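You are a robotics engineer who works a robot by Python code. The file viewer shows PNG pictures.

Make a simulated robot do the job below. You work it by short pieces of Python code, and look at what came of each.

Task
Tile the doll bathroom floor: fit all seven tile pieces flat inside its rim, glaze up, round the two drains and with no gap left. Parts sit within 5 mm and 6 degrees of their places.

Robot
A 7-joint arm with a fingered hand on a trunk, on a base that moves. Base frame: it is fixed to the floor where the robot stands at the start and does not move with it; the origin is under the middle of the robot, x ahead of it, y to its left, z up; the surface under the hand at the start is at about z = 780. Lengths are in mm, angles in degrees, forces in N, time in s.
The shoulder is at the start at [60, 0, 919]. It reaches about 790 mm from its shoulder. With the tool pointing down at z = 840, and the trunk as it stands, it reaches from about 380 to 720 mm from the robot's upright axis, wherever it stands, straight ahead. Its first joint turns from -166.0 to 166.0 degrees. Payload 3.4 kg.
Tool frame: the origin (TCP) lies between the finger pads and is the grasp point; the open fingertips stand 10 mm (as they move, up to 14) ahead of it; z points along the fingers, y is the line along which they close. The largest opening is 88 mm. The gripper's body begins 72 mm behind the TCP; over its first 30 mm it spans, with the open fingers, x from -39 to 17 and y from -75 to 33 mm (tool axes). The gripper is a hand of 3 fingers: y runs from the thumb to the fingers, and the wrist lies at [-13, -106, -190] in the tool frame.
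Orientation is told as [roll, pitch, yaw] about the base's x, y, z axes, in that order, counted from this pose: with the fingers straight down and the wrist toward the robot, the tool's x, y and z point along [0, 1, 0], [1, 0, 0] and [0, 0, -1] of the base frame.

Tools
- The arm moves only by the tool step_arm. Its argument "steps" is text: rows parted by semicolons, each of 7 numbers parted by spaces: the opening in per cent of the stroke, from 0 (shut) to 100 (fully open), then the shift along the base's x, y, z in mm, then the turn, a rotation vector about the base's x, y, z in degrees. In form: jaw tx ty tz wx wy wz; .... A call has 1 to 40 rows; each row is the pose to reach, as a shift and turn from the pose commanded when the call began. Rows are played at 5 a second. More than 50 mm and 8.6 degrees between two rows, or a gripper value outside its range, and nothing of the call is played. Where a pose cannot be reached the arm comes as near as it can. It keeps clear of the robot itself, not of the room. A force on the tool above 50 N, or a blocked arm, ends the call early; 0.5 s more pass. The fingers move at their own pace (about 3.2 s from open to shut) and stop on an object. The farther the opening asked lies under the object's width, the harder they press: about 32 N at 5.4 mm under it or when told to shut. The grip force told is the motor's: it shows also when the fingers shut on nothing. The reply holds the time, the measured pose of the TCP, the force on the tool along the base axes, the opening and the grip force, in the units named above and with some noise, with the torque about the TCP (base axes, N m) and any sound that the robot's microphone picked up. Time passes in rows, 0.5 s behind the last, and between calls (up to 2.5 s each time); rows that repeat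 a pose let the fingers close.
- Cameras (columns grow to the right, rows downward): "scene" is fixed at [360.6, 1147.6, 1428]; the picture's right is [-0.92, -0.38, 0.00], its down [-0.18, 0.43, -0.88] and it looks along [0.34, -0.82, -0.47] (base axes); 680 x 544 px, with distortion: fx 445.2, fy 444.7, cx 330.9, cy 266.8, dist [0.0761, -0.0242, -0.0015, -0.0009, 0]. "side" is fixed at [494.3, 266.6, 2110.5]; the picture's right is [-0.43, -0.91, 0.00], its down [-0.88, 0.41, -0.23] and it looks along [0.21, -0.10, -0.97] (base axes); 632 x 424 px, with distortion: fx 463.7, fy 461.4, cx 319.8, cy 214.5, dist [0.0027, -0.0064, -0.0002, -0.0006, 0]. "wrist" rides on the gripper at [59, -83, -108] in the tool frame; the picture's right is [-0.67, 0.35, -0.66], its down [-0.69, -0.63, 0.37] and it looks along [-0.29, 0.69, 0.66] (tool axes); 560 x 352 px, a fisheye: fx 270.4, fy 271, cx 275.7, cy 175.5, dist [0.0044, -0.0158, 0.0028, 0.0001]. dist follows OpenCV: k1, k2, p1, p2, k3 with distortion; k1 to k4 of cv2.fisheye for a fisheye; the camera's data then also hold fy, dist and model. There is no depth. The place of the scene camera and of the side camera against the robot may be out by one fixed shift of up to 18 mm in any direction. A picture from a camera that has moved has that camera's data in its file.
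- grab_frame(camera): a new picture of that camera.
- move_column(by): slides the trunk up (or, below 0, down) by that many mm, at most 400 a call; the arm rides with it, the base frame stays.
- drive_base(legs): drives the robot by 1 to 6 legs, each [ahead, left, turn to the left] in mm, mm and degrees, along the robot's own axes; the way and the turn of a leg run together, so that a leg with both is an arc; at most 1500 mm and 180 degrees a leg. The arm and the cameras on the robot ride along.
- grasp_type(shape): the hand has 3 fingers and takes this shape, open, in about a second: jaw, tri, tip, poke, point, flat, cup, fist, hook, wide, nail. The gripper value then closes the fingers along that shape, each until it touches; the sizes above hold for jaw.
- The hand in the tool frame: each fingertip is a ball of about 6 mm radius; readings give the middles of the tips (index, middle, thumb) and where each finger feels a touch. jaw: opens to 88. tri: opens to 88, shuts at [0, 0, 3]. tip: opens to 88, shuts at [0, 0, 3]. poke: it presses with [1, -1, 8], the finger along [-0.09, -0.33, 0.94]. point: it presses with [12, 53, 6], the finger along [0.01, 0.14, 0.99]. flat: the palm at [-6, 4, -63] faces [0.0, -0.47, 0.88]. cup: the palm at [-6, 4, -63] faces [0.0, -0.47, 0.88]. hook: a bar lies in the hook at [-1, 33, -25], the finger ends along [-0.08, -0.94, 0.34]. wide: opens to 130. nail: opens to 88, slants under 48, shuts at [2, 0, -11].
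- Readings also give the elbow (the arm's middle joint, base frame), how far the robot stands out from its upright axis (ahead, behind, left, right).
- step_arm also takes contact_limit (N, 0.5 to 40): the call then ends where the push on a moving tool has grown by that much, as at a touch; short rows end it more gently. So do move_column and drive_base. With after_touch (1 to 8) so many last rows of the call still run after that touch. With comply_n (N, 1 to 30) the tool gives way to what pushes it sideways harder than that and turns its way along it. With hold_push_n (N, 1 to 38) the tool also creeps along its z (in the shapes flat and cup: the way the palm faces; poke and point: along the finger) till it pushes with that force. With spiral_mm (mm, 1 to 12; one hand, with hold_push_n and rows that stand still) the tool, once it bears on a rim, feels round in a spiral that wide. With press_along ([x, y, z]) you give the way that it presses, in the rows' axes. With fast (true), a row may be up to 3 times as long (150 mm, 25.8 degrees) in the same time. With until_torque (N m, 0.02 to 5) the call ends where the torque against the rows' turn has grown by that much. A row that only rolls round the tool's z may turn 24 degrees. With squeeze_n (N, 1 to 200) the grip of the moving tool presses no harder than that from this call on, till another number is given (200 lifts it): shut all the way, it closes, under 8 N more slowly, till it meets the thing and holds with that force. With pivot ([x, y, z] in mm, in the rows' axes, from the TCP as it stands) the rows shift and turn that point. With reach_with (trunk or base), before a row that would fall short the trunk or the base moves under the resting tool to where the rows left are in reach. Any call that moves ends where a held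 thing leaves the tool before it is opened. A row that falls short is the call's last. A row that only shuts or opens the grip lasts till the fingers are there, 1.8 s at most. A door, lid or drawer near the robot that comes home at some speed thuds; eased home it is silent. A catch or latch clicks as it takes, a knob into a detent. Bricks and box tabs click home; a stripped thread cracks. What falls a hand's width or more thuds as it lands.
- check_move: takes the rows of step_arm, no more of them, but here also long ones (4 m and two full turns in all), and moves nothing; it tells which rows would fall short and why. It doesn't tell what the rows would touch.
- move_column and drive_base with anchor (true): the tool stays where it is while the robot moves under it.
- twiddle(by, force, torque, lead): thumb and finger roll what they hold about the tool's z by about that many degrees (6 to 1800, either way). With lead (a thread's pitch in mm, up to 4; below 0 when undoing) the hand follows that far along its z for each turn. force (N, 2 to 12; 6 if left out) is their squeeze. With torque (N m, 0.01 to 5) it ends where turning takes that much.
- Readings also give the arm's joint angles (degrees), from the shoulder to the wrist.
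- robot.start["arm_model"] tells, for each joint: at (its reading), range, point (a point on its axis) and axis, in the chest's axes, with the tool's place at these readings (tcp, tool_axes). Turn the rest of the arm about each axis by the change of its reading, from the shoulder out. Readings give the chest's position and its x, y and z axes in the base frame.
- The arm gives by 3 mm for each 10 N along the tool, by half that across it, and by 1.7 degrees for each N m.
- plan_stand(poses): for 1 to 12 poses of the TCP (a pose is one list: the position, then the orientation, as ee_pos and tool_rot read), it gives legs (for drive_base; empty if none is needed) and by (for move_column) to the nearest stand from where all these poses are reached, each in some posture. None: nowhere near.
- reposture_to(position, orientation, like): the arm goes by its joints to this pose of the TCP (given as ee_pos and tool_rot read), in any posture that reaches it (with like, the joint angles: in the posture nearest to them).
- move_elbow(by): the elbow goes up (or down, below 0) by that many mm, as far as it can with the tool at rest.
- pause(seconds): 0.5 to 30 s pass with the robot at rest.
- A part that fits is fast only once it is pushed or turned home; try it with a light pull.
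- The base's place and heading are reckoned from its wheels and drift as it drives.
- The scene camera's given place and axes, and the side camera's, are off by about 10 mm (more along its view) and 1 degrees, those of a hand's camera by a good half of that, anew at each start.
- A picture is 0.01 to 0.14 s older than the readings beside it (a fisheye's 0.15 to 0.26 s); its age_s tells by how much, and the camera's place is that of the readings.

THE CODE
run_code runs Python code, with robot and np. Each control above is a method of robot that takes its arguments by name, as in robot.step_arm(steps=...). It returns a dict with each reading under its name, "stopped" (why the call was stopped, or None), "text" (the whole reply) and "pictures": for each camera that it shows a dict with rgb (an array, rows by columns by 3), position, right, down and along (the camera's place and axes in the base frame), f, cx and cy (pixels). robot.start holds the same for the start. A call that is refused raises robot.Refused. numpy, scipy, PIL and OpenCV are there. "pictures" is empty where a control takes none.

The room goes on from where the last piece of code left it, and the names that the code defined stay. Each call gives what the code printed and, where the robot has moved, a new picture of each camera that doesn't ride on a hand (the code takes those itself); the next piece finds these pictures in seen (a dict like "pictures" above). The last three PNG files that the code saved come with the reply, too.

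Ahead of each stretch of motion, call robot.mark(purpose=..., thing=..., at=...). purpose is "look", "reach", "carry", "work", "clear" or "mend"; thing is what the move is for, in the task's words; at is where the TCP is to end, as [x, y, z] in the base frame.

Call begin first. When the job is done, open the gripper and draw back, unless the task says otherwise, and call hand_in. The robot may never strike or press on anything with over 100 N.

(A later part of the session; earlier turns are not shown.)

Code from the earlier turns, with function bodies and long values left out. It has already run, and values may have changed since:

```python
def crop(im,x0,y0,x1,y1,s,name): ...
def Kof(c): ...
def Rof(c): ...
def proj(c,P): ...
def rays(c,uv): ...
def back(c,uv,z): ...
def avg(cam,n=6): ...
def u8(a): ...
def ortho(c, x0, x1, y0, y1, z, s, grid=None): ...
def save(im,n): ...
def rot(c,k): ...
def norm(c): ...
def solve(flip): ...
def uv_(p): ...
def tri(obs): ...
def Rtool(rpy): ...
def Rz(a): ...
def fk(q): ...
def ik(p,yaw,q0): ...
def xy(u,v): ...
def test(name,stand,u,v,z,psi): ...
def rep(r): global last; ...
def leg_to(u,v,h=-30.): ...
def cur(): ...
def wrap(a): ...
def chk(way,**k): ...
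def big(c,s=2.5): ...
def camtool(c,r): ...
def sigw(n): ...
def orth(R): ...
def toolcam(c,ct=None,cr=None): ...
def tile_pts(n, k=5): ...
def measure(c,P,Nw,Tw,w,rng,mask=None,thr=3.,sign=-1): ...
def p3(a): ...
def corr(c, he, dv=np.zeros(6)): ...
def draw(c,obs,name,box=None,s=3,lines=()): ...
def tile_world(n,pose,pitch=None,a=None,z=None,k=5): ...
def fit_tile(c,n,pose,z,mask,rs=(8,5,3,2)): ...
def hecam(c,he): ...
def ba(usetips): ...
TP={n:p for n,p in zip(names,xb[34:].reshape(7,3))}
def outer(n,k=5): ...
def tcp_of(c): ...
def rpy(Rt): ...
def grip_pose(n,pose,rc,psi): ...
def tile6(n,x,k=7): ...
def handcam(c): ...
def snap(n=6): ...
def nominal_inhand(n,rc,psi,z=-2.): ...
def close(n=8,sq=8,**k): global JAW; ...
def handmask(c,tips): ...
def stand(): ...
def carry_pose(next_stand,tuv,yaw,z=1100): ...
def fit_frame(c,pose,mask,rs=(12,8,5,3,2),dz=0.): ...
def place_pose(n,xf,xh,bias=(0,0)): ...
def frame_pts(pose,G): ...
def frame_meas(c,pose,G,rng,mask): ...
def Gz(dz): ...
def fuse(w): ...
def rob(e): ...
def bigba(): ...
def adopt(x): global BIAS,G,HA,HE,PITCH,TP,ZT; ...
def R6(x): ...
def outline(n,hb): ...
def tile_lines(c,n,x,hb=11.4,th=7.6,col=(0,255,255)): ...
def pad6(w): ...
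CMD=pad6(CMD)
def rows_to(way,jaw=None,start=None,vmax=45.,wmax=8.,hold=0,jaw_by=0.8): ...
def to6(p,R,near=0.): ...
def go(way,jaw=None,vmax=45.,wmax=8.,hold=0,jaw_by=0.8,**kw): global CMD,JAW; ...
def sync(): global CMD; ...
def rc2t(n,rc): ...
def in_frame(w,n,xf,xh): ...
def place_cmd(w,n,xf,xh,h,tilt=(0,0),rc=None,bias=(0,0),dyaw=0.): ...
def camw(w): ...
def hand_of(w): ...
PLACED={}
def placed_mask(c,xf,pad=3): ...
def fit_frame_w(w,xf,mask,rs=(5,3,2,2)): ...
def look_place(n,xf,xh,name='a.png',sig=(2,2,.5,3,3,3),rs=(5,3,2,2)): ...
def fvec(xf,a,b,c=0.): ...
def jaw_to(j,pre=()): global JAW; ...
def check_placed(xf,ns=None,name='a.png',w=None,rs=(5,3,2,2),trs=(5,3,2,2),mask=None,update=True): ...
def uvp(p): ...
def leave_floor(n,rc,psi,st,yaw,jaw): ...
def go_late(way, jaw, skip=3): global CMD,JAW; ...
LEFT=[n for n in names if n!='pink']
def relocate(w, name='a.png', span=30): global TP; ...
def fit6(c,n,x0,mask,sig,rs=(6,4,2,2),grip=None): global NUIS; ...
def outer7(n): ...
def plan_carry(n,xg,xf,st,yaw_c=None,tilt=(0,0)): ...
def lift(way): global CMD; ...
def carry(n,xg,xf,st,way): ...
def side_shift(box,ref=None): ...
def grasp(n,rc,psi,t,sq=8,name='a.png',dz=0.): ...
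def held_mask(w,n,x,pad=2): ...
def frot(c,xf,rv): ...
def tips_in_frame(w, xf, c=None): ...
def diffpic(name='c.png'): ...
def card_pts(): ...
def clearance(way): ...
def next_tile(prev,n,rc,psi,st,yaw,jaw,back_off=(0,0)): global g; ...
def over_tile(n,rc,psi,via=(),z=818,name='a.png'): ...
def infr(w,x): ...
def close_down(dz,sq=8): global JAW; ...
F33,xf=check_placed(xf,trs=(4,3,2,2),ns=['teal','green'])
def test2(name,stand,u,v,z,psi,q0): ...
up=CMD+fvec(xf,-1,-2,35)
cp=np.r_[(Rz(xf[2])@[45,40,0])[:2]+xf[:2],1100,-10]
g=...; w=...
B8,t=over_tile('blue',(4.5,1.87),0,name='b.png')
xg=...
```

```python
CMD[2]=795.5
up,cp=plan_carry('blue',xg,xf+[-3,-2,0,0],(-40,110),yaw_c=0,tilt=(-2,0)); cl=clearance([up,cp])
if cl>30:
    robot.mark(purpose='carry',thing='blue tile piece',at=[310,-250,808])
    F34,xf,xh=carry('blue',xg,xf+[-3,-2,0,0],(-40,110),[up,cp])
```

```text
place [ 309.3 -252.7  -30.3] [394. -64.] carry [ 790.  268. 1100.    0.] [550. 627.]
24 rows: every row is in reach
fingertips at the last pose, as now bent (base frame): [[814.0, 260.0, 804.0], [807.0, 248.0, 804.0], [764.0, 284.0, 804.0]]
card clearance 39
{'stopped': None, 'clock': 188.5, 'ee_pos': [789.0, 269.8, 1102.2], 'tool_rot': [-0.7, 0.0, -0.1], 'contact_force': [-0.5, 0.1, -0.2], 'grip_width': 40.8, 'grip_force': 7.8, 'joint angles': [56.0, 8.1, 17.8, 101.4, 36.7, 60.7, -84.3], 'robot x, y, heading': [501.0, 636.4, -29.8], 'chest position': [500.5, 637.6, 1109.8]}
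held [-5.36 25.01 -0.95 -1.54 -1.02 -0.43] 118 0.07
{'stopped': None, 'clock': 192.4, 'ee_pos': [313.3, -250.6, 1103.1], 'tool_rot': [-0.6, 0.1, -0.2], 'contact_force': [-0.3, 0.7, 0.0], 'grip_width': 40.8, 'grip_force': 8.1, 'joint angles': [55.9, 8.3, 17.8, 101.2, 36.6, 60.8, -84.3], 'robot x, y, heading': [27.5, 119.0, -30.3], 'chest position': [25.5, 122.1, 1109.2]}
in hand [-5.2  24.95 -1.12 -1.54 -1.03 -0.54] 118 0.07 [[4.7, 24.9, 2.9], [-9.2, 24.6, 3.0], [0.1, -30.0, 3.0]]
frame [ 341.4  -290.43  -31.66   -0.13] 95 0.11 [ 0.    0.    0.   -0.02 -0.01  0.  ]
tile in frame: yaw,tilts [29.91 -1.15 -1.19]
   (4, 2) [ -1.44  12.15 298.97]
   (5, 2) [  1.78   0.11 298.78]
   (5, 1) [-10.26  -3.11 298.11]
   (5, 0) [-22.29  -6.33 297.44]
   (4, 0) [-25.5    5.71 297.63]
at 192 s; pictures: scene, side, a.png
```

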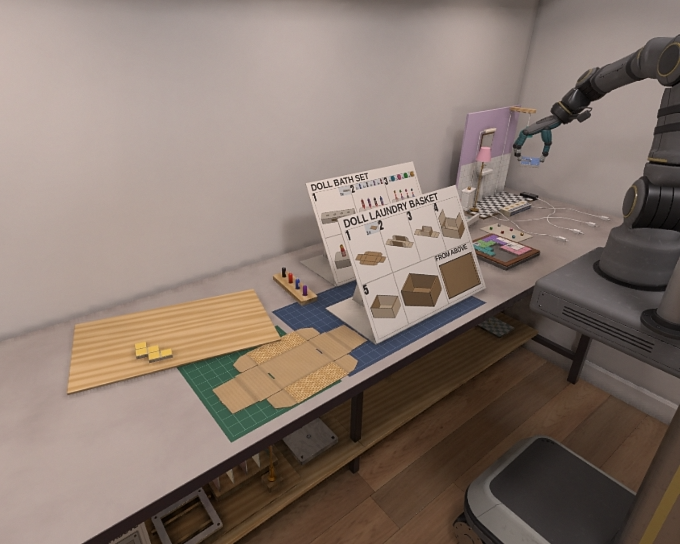

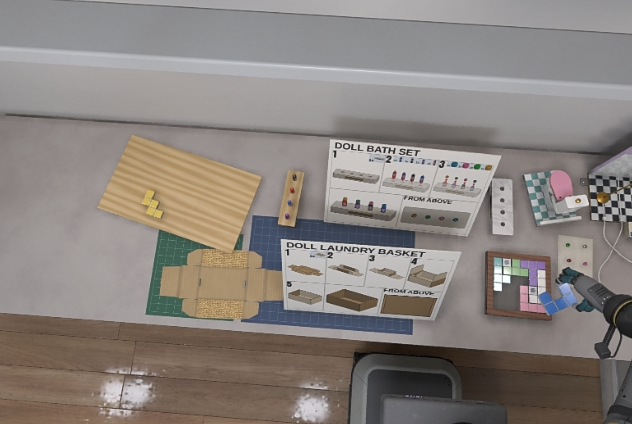

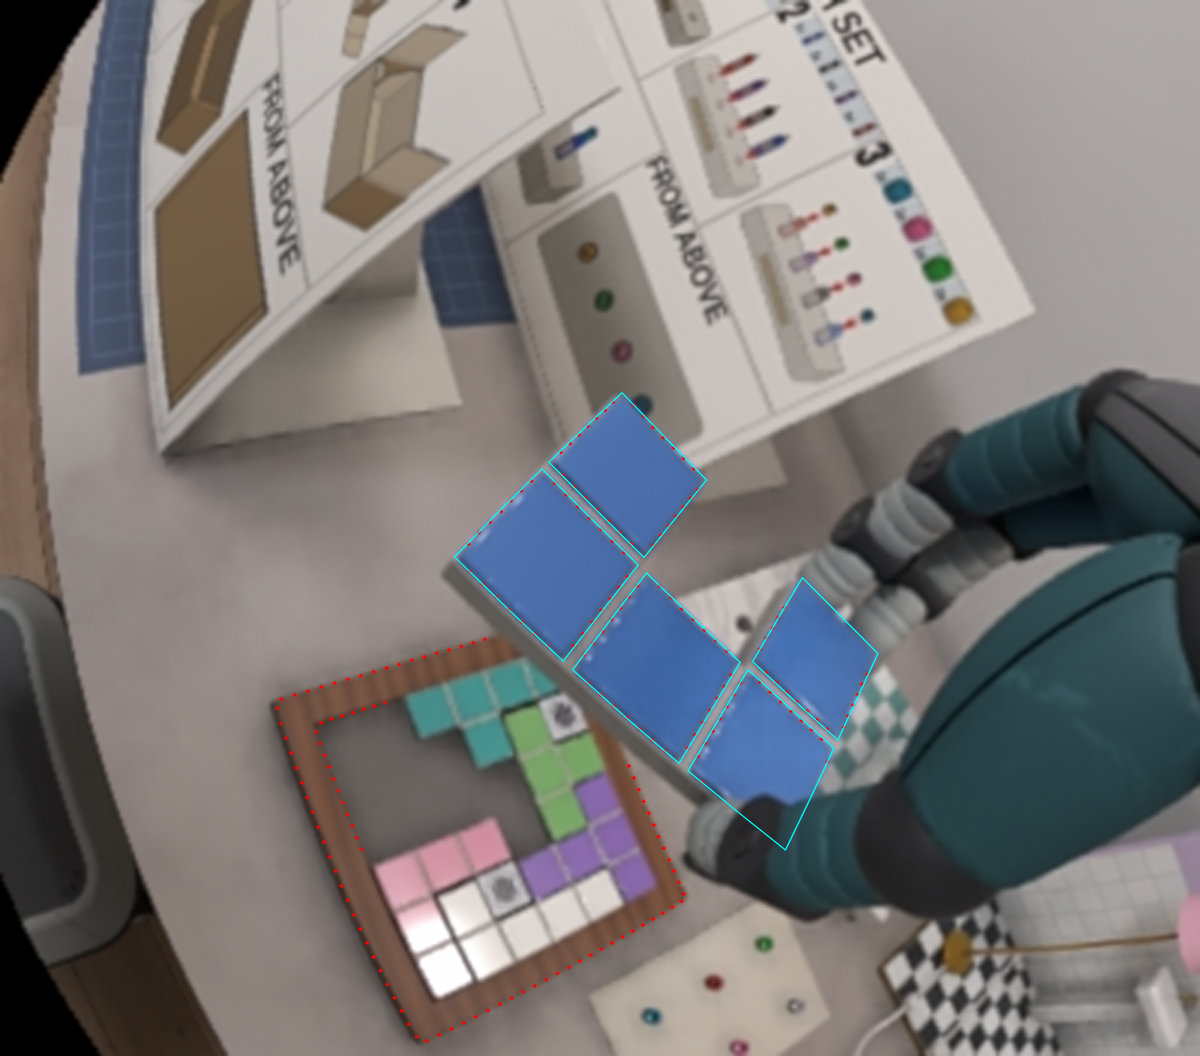

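```python
kw=dict(tilt=(-.5,.5),rc=(5,2))
t=place_cmd(F34,'blue',xf,xh,13.,bias=(0,1.3),**kw); clearance([t])
go([t+[0,0,12,0,0,0],t],hold=2)
F35,xf,xh=look_place('blue',xf,xh,sig=(2,2,.7,3,3,3))
_=check_placed(xf,w=F35,mask=F35['fm'],name='b.png',trs=(3,2,2),update=False,ns=['teal','pink','green'])
```

```text
card clearance 149
{'stopped': None, 'clock': 194.7, 'ee_pos': [310.1, -257.3, 816.4], 'tool_rot': [0.6, 0.9, -30.1], 'contact_force': [-0.2, -0.5, -0.2], 'grip_width': 40.8, 'grip_force': 7.9, 'joint angles': [84.2, 58.8, 51.1, 118.9, 60.3, -12.7, -121.0], 'robot x, y, heading': [27.7, 119.1, -30.3], 'chest position': [25.3, 121.8, 1109.6]}
cmd [ 309.93 -256.44  817.05  -30.12    1.43    0.24] touch [[6.6, 20.5, 2.7], [-8.8, 19.9, 3.6], [-0.8, -26.3, 3.1]]
in hand [-5.25 25.01 -1.11 -1.62 -1.21 -0.41] 118 0.09 [[4.7, 24.9, 2.9], [-9.2, 24.6, 3.0], [0.1, -30.0, 3.0]]
frame [ 340.56 -290.82  -31.54   -1.35] 77 0.2 [ 0.    0.    0.   -0.02  0.14  0.  ]
tile in frame: yaw,tilts [-0.14 -0.67  0.63]
   (4, 2) [ 1.02  1.56 13.52]
   (5, 2) [ 1.02  1.62 13.79]
   (5, 1) [ 1.07  1.62 13.51]
   (5, 0) [ 1.13  1.62 13.23]
   (4, 0) [ 1.13  1.56 12.96]
frame [ 340.56 -290.82  -31.54   -1.35] 77 0.2
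   teal free [0.59 1.12 7.43] yaw 0.03 tilt [-0.23 -0.28] 125 0.12
   teal flat [0.64 1.1  7.3 ] yaw 0.02 tilt [-0. -0.] 125 0.15
   pink free [0.59 1.27 7.51] yaw 0.16 tilt [-0.86 -0.24] 47 0.08
   pink flat [0.75 0.74 7.3 ] yaw 0.46 tilt [-0. -0.] 48 0.14
   green free [-0.2  -0.12  8.42] yaw 1.46 tilt [ 1.16 -1.05] 55 0.08
   green flat [ 1.61 -0.71  7.3 ] yaw 0.73 tilt [-0. -0.] 54 0.13
at 195 s; pictures: scene, side, a.png, b.png
```

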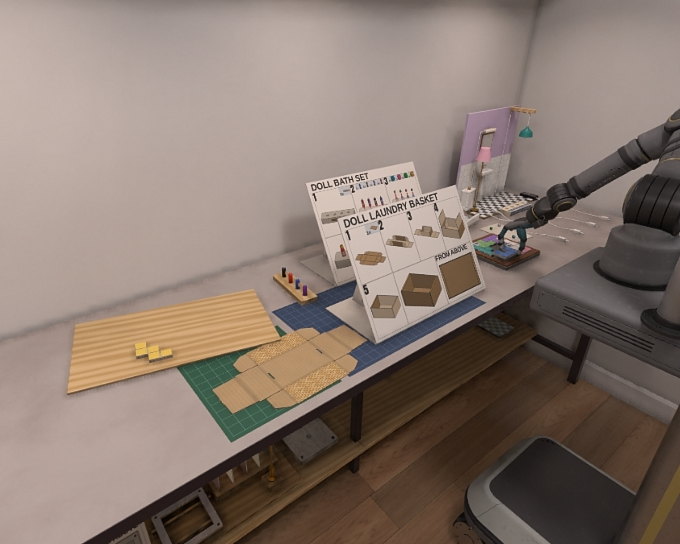

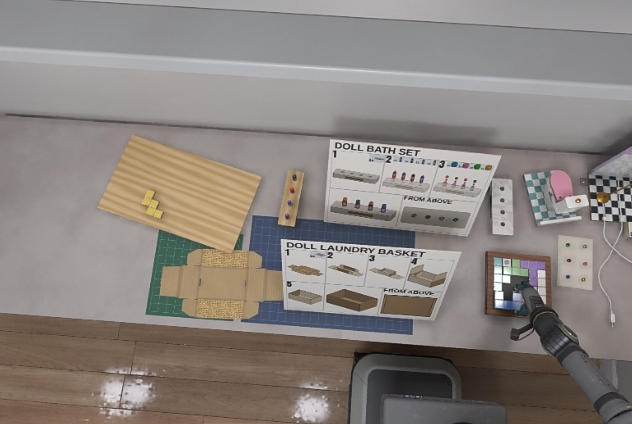

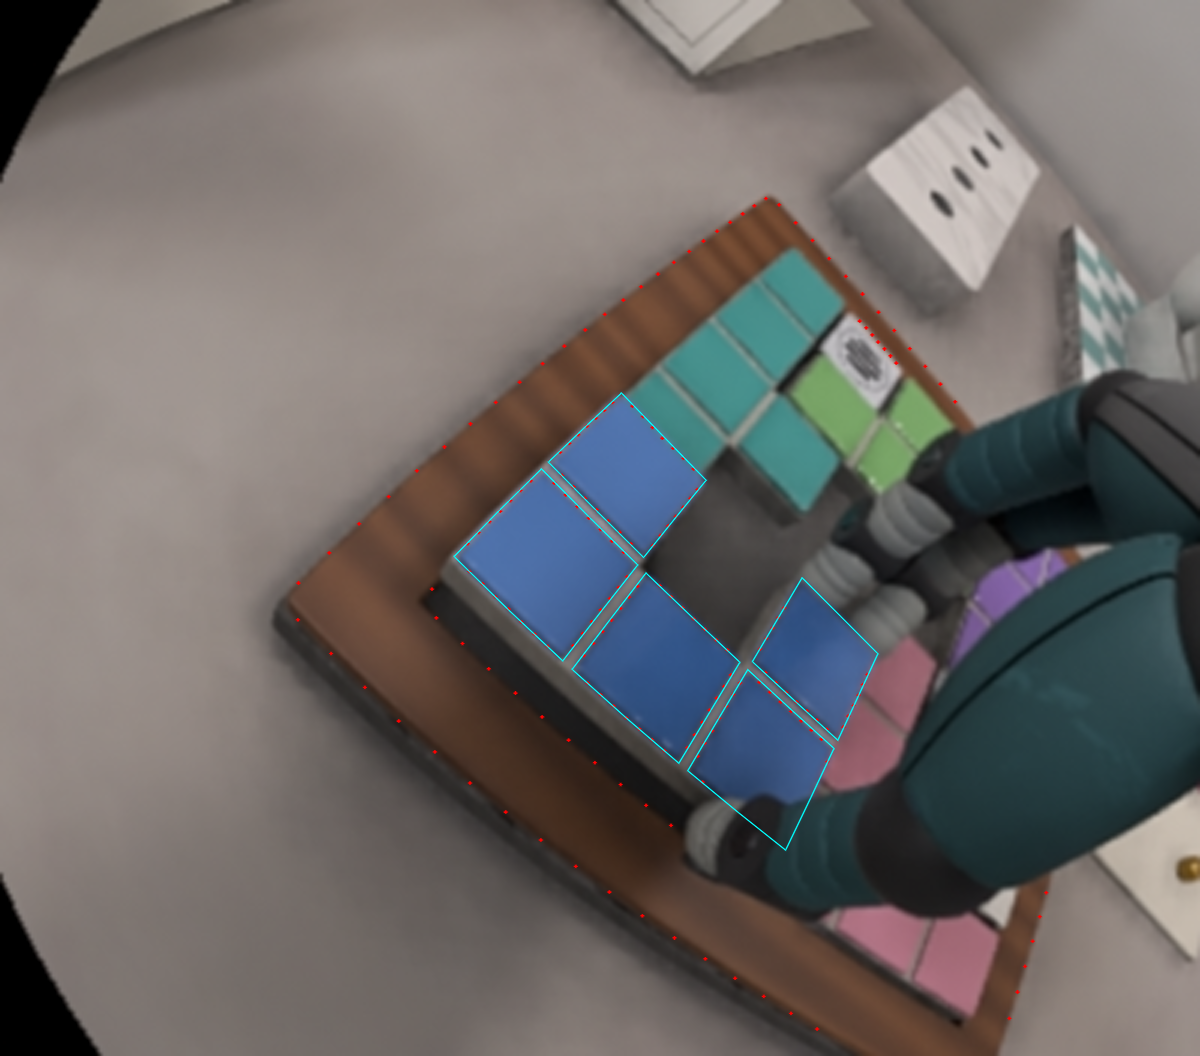

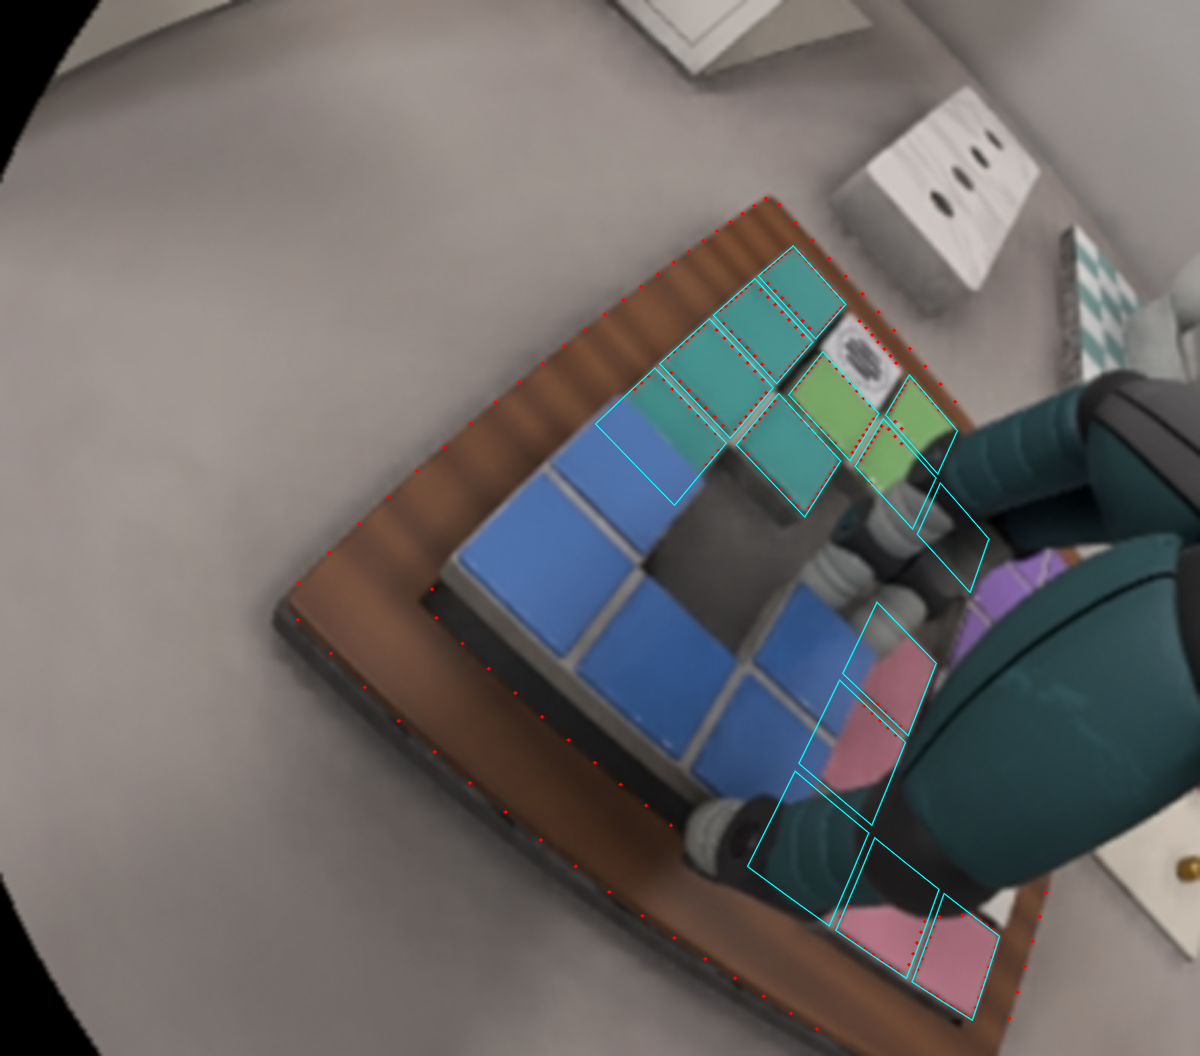

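```python
a=place_cmd(F35,'blue',xf,xh,9,bias=(.4,1.4),**kw); b=place_cmd(F35,'blue',xf,xh,5.7,bias=(.4,1.2),**kw); c=place_cmd(F35,'blue',xf,xh,5.2,bias=(.4,-1.4),**kw)
go([a,b,c],vmax=2,hold=2)
F36,xf,xh=look_place('blue',xf,xh,sig=(2,2,.7,3,3,3),rs=(3,2,2))
_=check_placed(xf,w=F36,mask=F36['fm'],name='b.png',trs=(3,2,2),update=False,ns=['teal','pink'])
crop(u8(F36['rgb']),120,110,340,345,5,'b.png')
```

```text
{'stopped': None, 'clock': 196.8, 'ee_pos': [307.4, -257.5, 807.5], 'tool_rot': [0.7, 1.0, -30.0], 'contact_force': [0.9, 1.3, 0.9], 'grip_width': 40.8, 'grip_force': 8.3, 'joint angles': [84.4, 61.0, 50.7, 118.1, 58.0, -13.1, -120.6], 'robot x, y, heading': [27.7, 119.2, -30.3], 'chest position': [25.4, 122.0, 1109.6]}
cmd [ 307.82 -258.68  808.5   -29.98    1.51    0.04] touch [[5.4, 21.1, 3.3], [-10.2, 22.4, 3.7], [0.9, -26.7, 3.1]]
in hand [-5.07 25.17 -1.08 -2.11 -1.37 -0.22] 119 0.09 [[4.7, 24.9, 2.9], [-9.2, 24.3, 2.6], [-0.3, -30.3, 2.9]]
frame [ 341.28 -290.91  -31.57    0.63] 67 0.1 [ 0.    0.    0.    0.01 -0.02  0.  ]
tile in frame: yaw,tilts [-0.52 -0.67  0.77]
   (4, 2) [-0.59 -0.37  3.49]
   (5, 2) [-0.59 -0.15  3.81]
   (5, 1) [-0.37 -0.15  3.52]
   (5, 0) [-0.15 -0.15  3.23]
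   (4, 0) [-0.16 -0.38  2.91]
frame [ 341.3  -290.91  -31.56    0.62] 67 0.08
   teal free [-0.37  1.06  7.96] yaw 0.11 tilt [ 0.08 -0.18] 133 0.1
   teal flat [0.26 1.01 7.3 ] yaw 0.11 tilt [-0. -0.] 133 0.13
   pink free [-0.7   0.36  8.41] yaw 0.15 tilt [-0.34 -0.16] 44 0.13
   pink flat [-0.01 -0.98  7.3 ] yaw 0.16 tilt [-0. -0.] 46 0.13
at 197 s; pictures: scene, side, a.png, b.png
```

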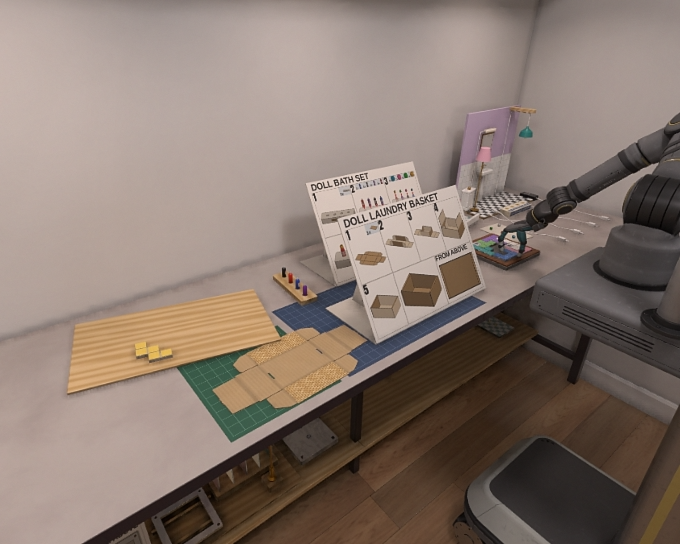

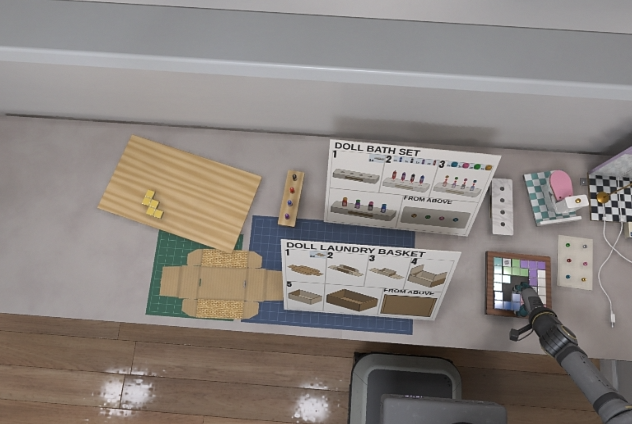

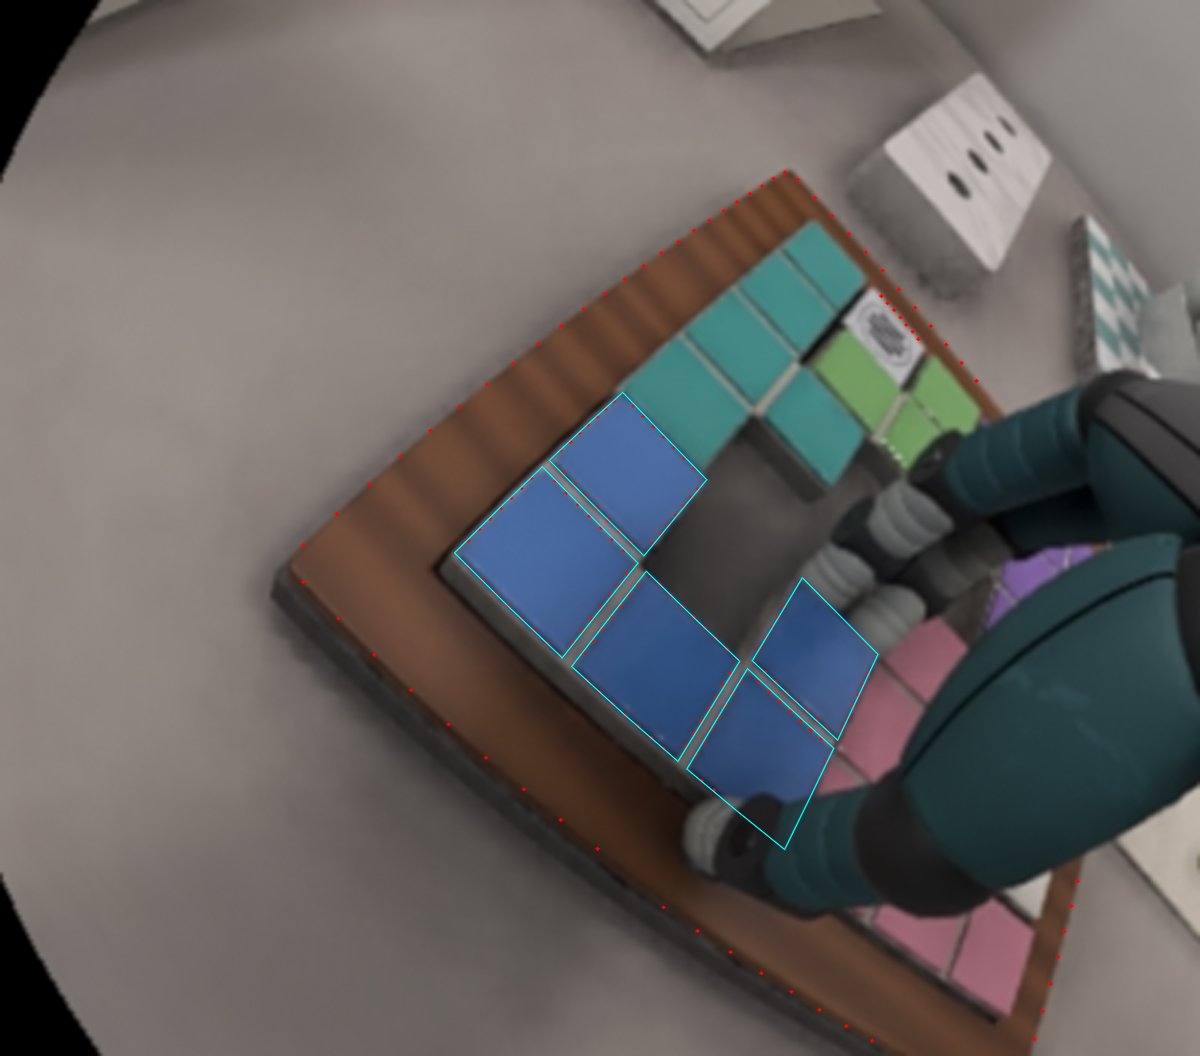

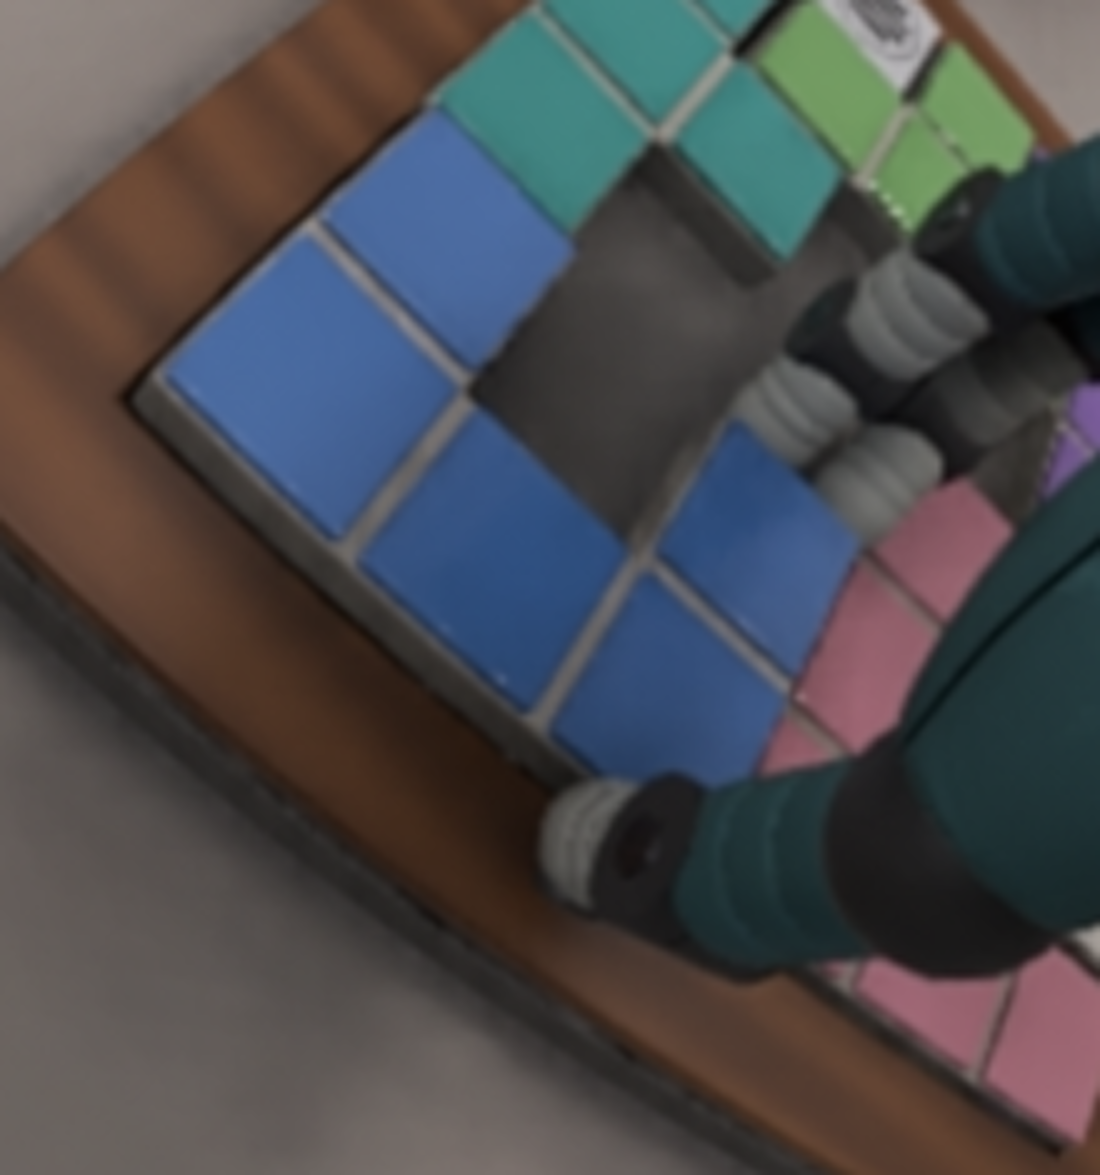

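```python
import inspect
print(CMD, xf)
F,xf,xh=look_place('blue',xf,xh,sig=(2,2,.7,3,3,3))
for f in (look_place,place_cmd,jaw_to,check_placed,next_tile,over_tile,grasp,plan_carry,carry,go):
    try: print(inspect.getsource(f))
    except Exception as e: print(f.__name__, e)
```

```text
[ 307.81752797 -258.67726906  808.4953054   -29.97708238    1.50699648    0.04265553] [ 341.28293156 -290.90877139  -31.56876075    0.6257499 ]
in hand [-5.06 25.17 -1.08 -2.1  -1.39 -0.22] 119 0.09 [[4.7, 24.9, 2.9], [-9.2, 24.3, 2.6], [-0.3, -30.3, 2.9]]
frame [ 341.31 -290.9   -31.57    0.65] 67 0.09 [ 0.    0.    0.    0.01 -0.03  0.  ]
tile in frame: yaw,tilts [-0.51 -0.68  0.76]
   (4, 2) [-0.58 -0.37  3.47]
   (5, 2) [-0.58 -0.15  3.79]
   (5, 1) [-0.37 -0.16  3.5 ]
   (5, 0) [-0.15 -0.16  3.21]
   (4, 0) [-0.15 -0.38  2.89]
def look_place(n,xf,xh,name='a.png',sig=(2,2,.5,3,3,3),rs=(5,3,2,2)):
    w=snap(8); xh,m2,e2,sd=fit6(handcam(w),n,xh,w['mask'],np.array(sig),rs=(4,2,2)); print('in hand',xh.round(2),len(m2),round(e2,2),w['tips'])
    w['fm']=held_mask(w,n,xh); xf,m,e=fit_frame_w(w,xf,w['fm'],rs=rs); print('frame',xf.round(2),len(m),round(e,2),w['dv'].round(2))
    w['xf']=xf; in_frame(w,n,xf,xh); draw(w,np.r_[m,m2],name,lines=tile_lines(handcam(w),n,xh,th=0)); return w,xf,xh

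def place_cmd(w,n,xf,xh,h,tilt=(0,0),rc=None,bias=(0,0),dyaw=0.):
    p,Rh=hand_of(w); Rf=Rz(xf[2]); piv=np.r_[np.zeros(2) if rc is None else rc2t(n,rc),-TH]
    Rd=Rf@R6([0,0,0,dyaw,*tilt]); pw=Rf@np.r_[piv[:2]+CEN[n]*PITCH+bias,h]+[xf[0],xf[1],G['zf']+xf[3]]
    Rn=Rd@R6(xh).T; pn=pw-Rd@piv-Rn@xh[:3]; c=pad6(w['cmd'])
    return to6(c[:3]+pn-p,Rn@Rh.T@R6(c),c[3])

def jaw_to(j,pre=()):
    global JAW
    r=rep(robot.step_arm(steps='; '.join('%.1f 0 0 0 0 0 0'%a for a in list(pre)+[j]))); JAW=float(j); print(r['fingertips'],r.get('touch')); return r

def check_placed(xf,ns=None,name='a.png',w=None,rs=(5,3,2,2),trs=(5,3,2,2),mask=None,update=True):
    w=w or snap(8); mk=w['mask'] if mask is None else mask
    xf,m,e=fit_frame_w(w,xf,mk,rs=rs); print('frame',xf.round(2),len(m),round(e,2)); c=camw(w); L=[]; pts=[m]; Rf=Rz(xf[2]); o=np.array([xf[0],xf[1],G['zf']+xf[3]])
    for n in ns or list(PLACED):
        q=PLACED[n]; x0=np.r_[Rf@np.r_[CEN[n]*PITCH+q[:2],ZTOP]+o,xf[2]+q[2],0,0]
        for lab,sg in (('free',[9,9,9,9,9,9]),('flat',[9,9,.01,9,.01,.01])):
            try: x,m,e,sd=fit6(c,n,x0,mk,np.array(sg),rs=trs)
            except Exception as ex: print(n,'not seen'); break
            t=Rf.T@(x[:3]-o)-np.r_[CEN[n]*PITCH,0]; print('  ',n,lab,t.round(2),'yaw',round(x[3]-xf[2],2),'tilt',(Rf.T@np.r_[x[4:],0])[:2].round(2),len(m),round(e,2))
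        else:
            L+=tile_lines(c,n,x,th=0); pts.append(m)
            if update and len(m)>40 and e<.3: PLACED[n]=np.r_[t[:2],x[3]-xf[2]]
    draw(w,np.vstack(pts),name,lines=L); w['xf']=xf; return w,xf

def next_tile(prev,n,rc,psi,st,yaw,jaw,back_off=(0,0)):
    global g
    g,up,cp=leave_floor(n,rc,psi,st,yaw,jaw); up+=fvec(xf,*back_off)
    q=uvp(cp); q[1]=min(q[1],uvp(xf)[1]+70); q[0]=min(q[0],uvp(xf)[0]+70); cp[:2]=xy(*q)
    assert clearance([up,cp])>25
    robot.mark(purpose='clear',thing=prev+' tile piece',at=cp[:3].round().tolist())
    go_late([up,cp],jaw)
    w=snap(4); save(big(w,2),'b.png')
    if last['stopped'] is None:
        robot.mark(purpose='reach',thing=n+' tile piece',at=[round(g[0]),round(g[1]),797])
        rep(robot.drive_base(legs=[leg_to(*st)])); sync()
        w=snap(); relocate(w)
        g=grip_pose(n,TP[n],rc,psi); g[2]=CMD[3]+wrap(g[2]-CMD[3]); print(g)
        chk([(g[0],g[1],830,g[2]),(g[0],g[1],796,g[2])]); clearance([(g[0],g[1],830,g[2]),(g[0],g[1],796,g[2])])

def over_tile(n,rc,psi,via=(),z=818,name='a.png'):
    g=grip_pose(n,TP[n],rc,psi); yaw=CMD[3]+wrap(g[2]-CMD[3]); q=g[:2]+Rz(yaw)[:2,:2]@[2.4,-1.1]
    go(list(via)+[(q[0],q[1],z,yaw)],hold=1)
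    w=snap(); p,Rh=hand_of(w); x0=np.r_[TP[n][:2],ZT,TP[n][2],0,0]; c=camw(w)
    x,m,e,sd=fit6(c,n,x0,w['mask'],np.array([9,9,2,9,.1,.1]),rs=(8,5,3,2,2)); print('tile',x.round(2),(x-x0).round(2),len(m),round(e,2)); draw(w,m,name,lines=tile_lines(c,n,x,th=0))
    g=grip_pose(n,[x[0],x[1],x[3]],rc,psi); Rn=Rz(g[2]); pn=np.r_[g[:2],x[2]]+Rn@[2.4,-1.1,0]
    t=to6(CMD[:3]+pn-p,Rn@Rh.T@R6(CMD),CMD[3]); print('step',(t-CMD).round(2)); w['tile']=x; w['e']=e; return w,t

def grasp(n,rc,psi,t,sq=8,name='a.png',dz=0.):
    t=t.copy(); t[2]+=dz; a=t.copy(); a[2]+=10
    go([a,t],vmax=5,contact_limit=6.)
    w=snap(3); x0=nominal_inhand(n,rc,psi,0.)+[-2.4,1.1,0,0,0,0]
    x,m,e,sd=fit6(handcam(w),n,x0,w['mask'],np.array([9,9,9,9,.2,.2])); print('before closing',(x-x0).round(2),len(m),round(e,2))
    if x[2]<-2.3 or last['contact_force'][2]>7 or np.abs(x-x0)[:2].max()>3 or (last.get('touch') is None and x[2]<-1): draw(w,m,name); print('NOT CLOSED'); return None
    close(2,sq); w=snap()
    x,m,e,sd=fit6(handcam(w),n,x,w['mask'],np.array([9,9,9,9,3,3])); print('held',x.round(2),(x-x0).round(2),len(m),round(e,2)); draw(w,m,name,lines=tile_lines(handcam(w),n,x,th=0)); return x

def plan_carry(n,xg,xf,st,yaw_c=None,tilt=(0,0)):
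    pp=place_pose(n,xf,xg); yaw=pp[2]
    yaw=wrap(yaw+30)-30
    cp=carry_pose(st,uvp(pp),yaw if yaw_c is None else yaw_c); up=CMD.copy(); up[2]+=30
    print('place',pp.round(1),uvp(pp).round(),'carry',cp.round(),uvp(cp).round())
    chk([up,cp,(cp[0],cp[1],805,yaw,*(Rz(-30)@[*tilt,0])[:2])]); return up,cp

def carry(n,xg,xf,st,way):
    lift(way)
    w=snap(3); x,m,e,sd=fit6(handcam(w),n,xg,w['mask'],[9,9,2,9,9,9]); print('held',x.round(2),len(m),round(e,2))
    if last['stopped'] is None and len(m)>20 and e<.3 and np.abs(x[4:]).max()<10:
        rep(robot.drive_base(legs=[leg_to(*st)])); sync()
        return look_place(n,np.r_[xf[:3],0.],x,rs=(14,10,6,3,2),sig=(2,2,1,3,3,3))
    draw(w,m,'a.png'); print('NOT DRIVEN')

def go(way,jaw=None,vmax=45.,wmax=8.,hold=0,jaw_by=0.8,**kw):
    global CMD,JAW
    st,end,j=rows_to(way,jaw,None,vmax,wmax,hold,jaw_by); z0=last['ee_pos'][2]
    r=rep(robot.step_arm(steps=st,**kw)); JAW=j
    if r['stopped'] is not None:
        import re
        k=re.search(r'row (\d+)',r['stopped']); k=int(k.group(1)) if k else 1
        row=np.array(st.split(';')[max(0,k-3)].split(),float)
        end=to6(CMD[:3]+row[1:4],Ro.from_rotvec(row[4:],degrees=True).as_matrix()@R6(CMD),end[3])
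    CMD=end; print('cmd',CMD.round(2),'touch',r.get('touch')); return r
at 197 s; pictures: a.png
```

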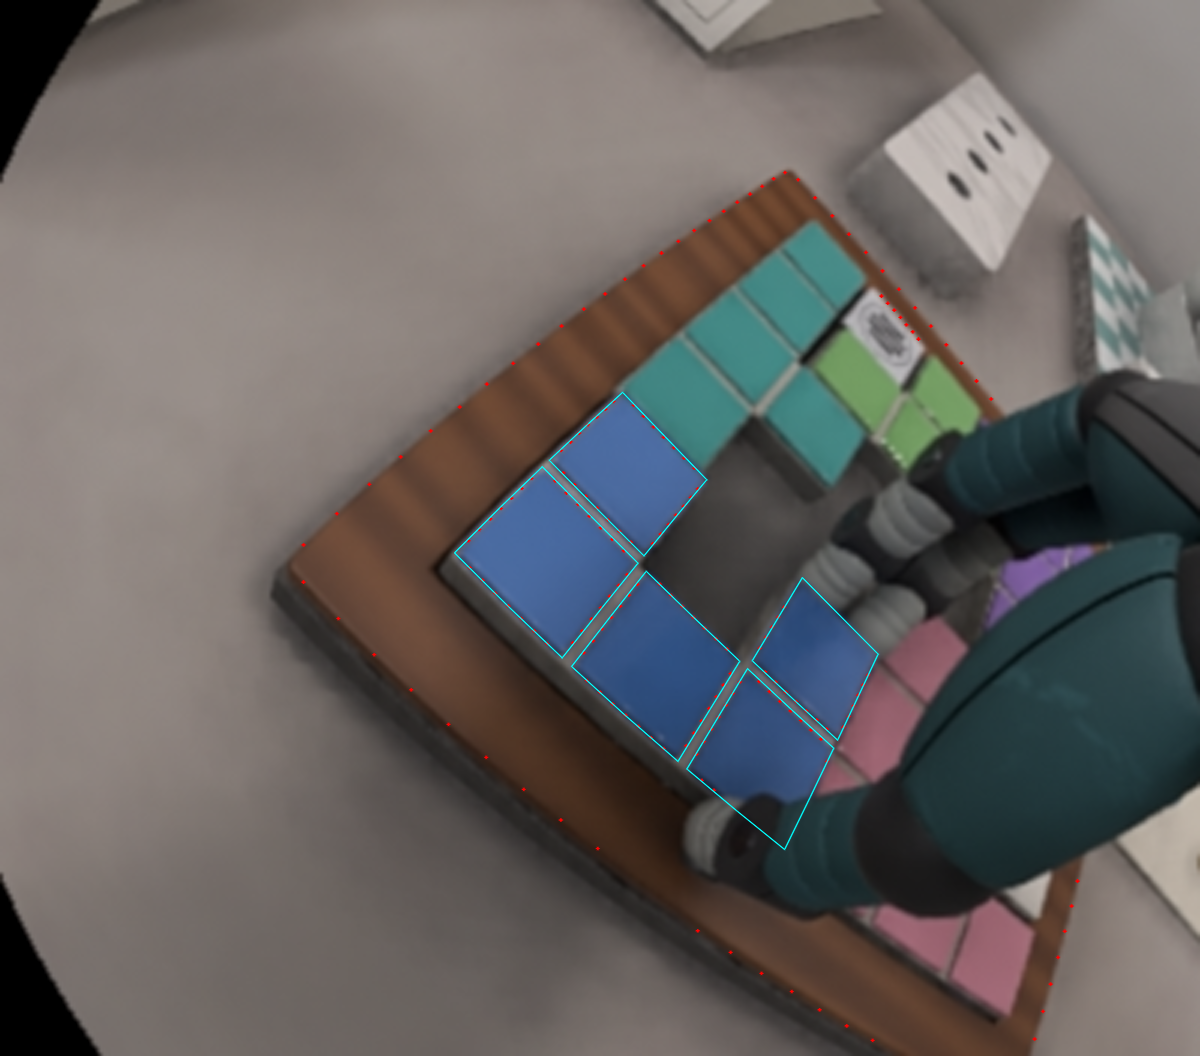

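```python
go([CMD+fvec(xf,.7,.5,0)],vmax=1.5,hold=1)
F,xf,xh=look_place('blue',xf,xh,sig=(2,2,.7,3,3,3))
print(last['contact_force'])
```

```text
{'stopped': None, 'clock': 197.5, 'ee_pos': [310.0, -258.4, 809.0], 'tool_rot': [0.7, 0.8, -30.1], 'contact_force': [-0.1, 1.4, 0.2], 'grip_width': 40.5, 'grip_force': 8.0, 'joint angles': [84.2, 61.0, 50.7, 117.9, 58.1, -13.2, -120.5], 'robot x, y, heading': [27.7, 119.1, -30.3], 'chest position': [25.2, 122.0, 1109.6]}
cmd [ 308.68 -258.62  808.5   -29.98    1.51    0.04] touch [[5.4, 21.6, 2.5], [-10.1, 20.6, 3.9], [-0.5, -27.4, 3.0]]
in hand [-5.16 24.65 -1.27 -1.68 -1.43 -0.4 ] 119 0.07 [[4.7, 24.9, 2.9], [-9.2, 24.3, 2.6], [-1.1, -31.3, 2.4]]
frame [ 342.47 -290.75  -31.59    0.48] 68 0.08 [0.   0.   0.   0.03 0.03 0.  ]
tile in frame: yaw,tilts [-0.1  -0.74  0.53]
   (4, 2) [-0.31 -0.99  3.38]
   (5, 2) [-0.31 -0.95  3.6 ]
   (5, 1) [-0.26 -0.95  3.29]
   (5, 0) [-0.22 -0.95  2.98]
   (4, 0) [-0.22 -0.99  2.75]
[-0.1, 1.4, 0.2]
at 198 s; pictures: scene, side, a.png
```

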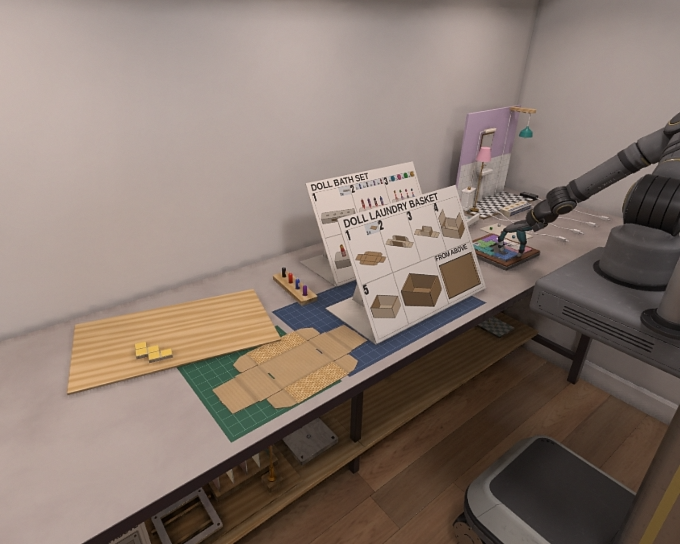

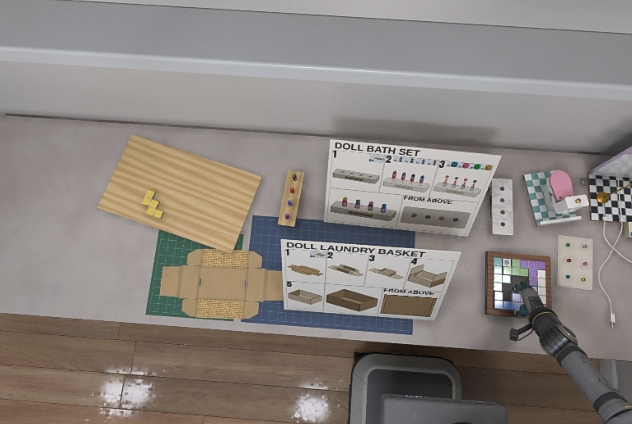

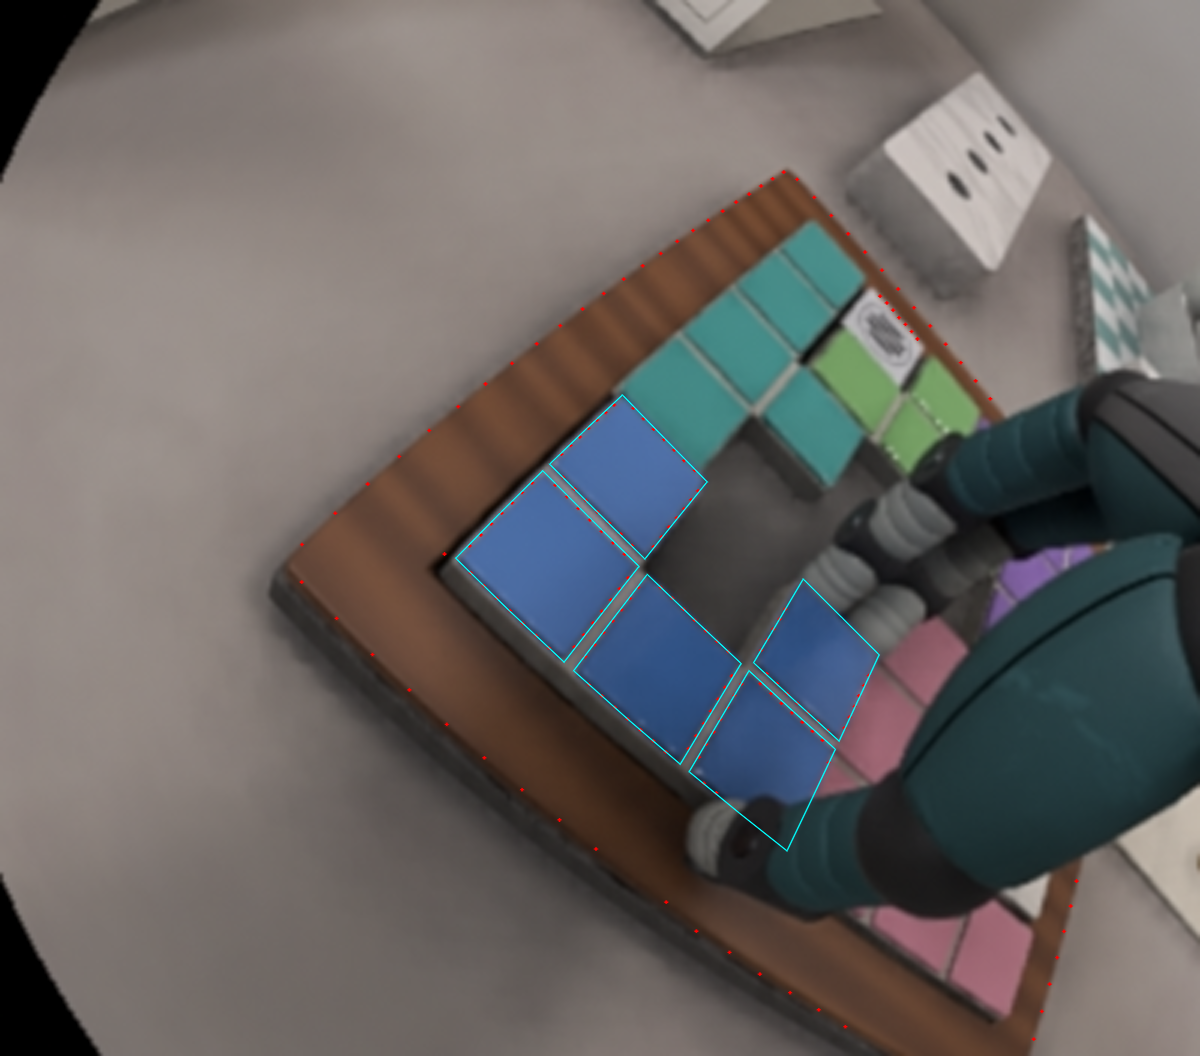

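```python
go([CMD+fvec(xf,.1,1.0,0)],vmax=1.5,hold=1)
F,xf,xh=look_place('blue',xf,xh,sig=(2,2,.7,3,3,3))
print(last['contact_force'])
```

```text
{'stopped': None, 'clock': 198.9, 'ee_pos': [309.8, -257.0, 808.2], 'tool_rot': [0.7, 0.9, -30.1], 'contact_force': [-1.4, 0.8, 2.0], 'grip_width': 40.6, 'grip_force': 8.3, 'joint angles': [84.0, 61.1, 50.7, 117.9, 58.0, -13.4, -120.3], 'robot x, y, heading': [27.7, 119.1, -30.3], 'chest position': [25.0, 122.0, 1109.7]}
cmd [ 309.28 -257.82  808.5   -29.98    1.51    0.04] touch [[5.3, 20.3, 3.0], [-9.0, 19.5, 2.7], [0.0, -28.5, 5.5]]
in hand [-5.59 24.29 -1.25 -1.15 -1.63 -0.27] 119 0.1 [[4.5, 24.5, 2.3], [-9.2, 24.3, 2.6], [-0.6, -31.0, 3.0]]
frame [ 341.77 -290.88  -31.62    0.91] 66 0.09 [0.   0.   0.   0.02 0.02 0.  ]
tile in frame: yaw,tilts [ 0.43 -0.92  0.72]
   (4, 2) [ 0.33 -0.2   3.47]
   (5, 2) [ 0.33 -0.38  3.78]
   (5, 1) [ 0.15 -0.39  3.39]
   (5, 0) [-0.03 -0.39  3.  ]
   (4, 0) [-0.04 -0.21  2.7 ]
[-1.4, 0.8, 2.0]
at 199 s; pictures: scene, side, a.png
```

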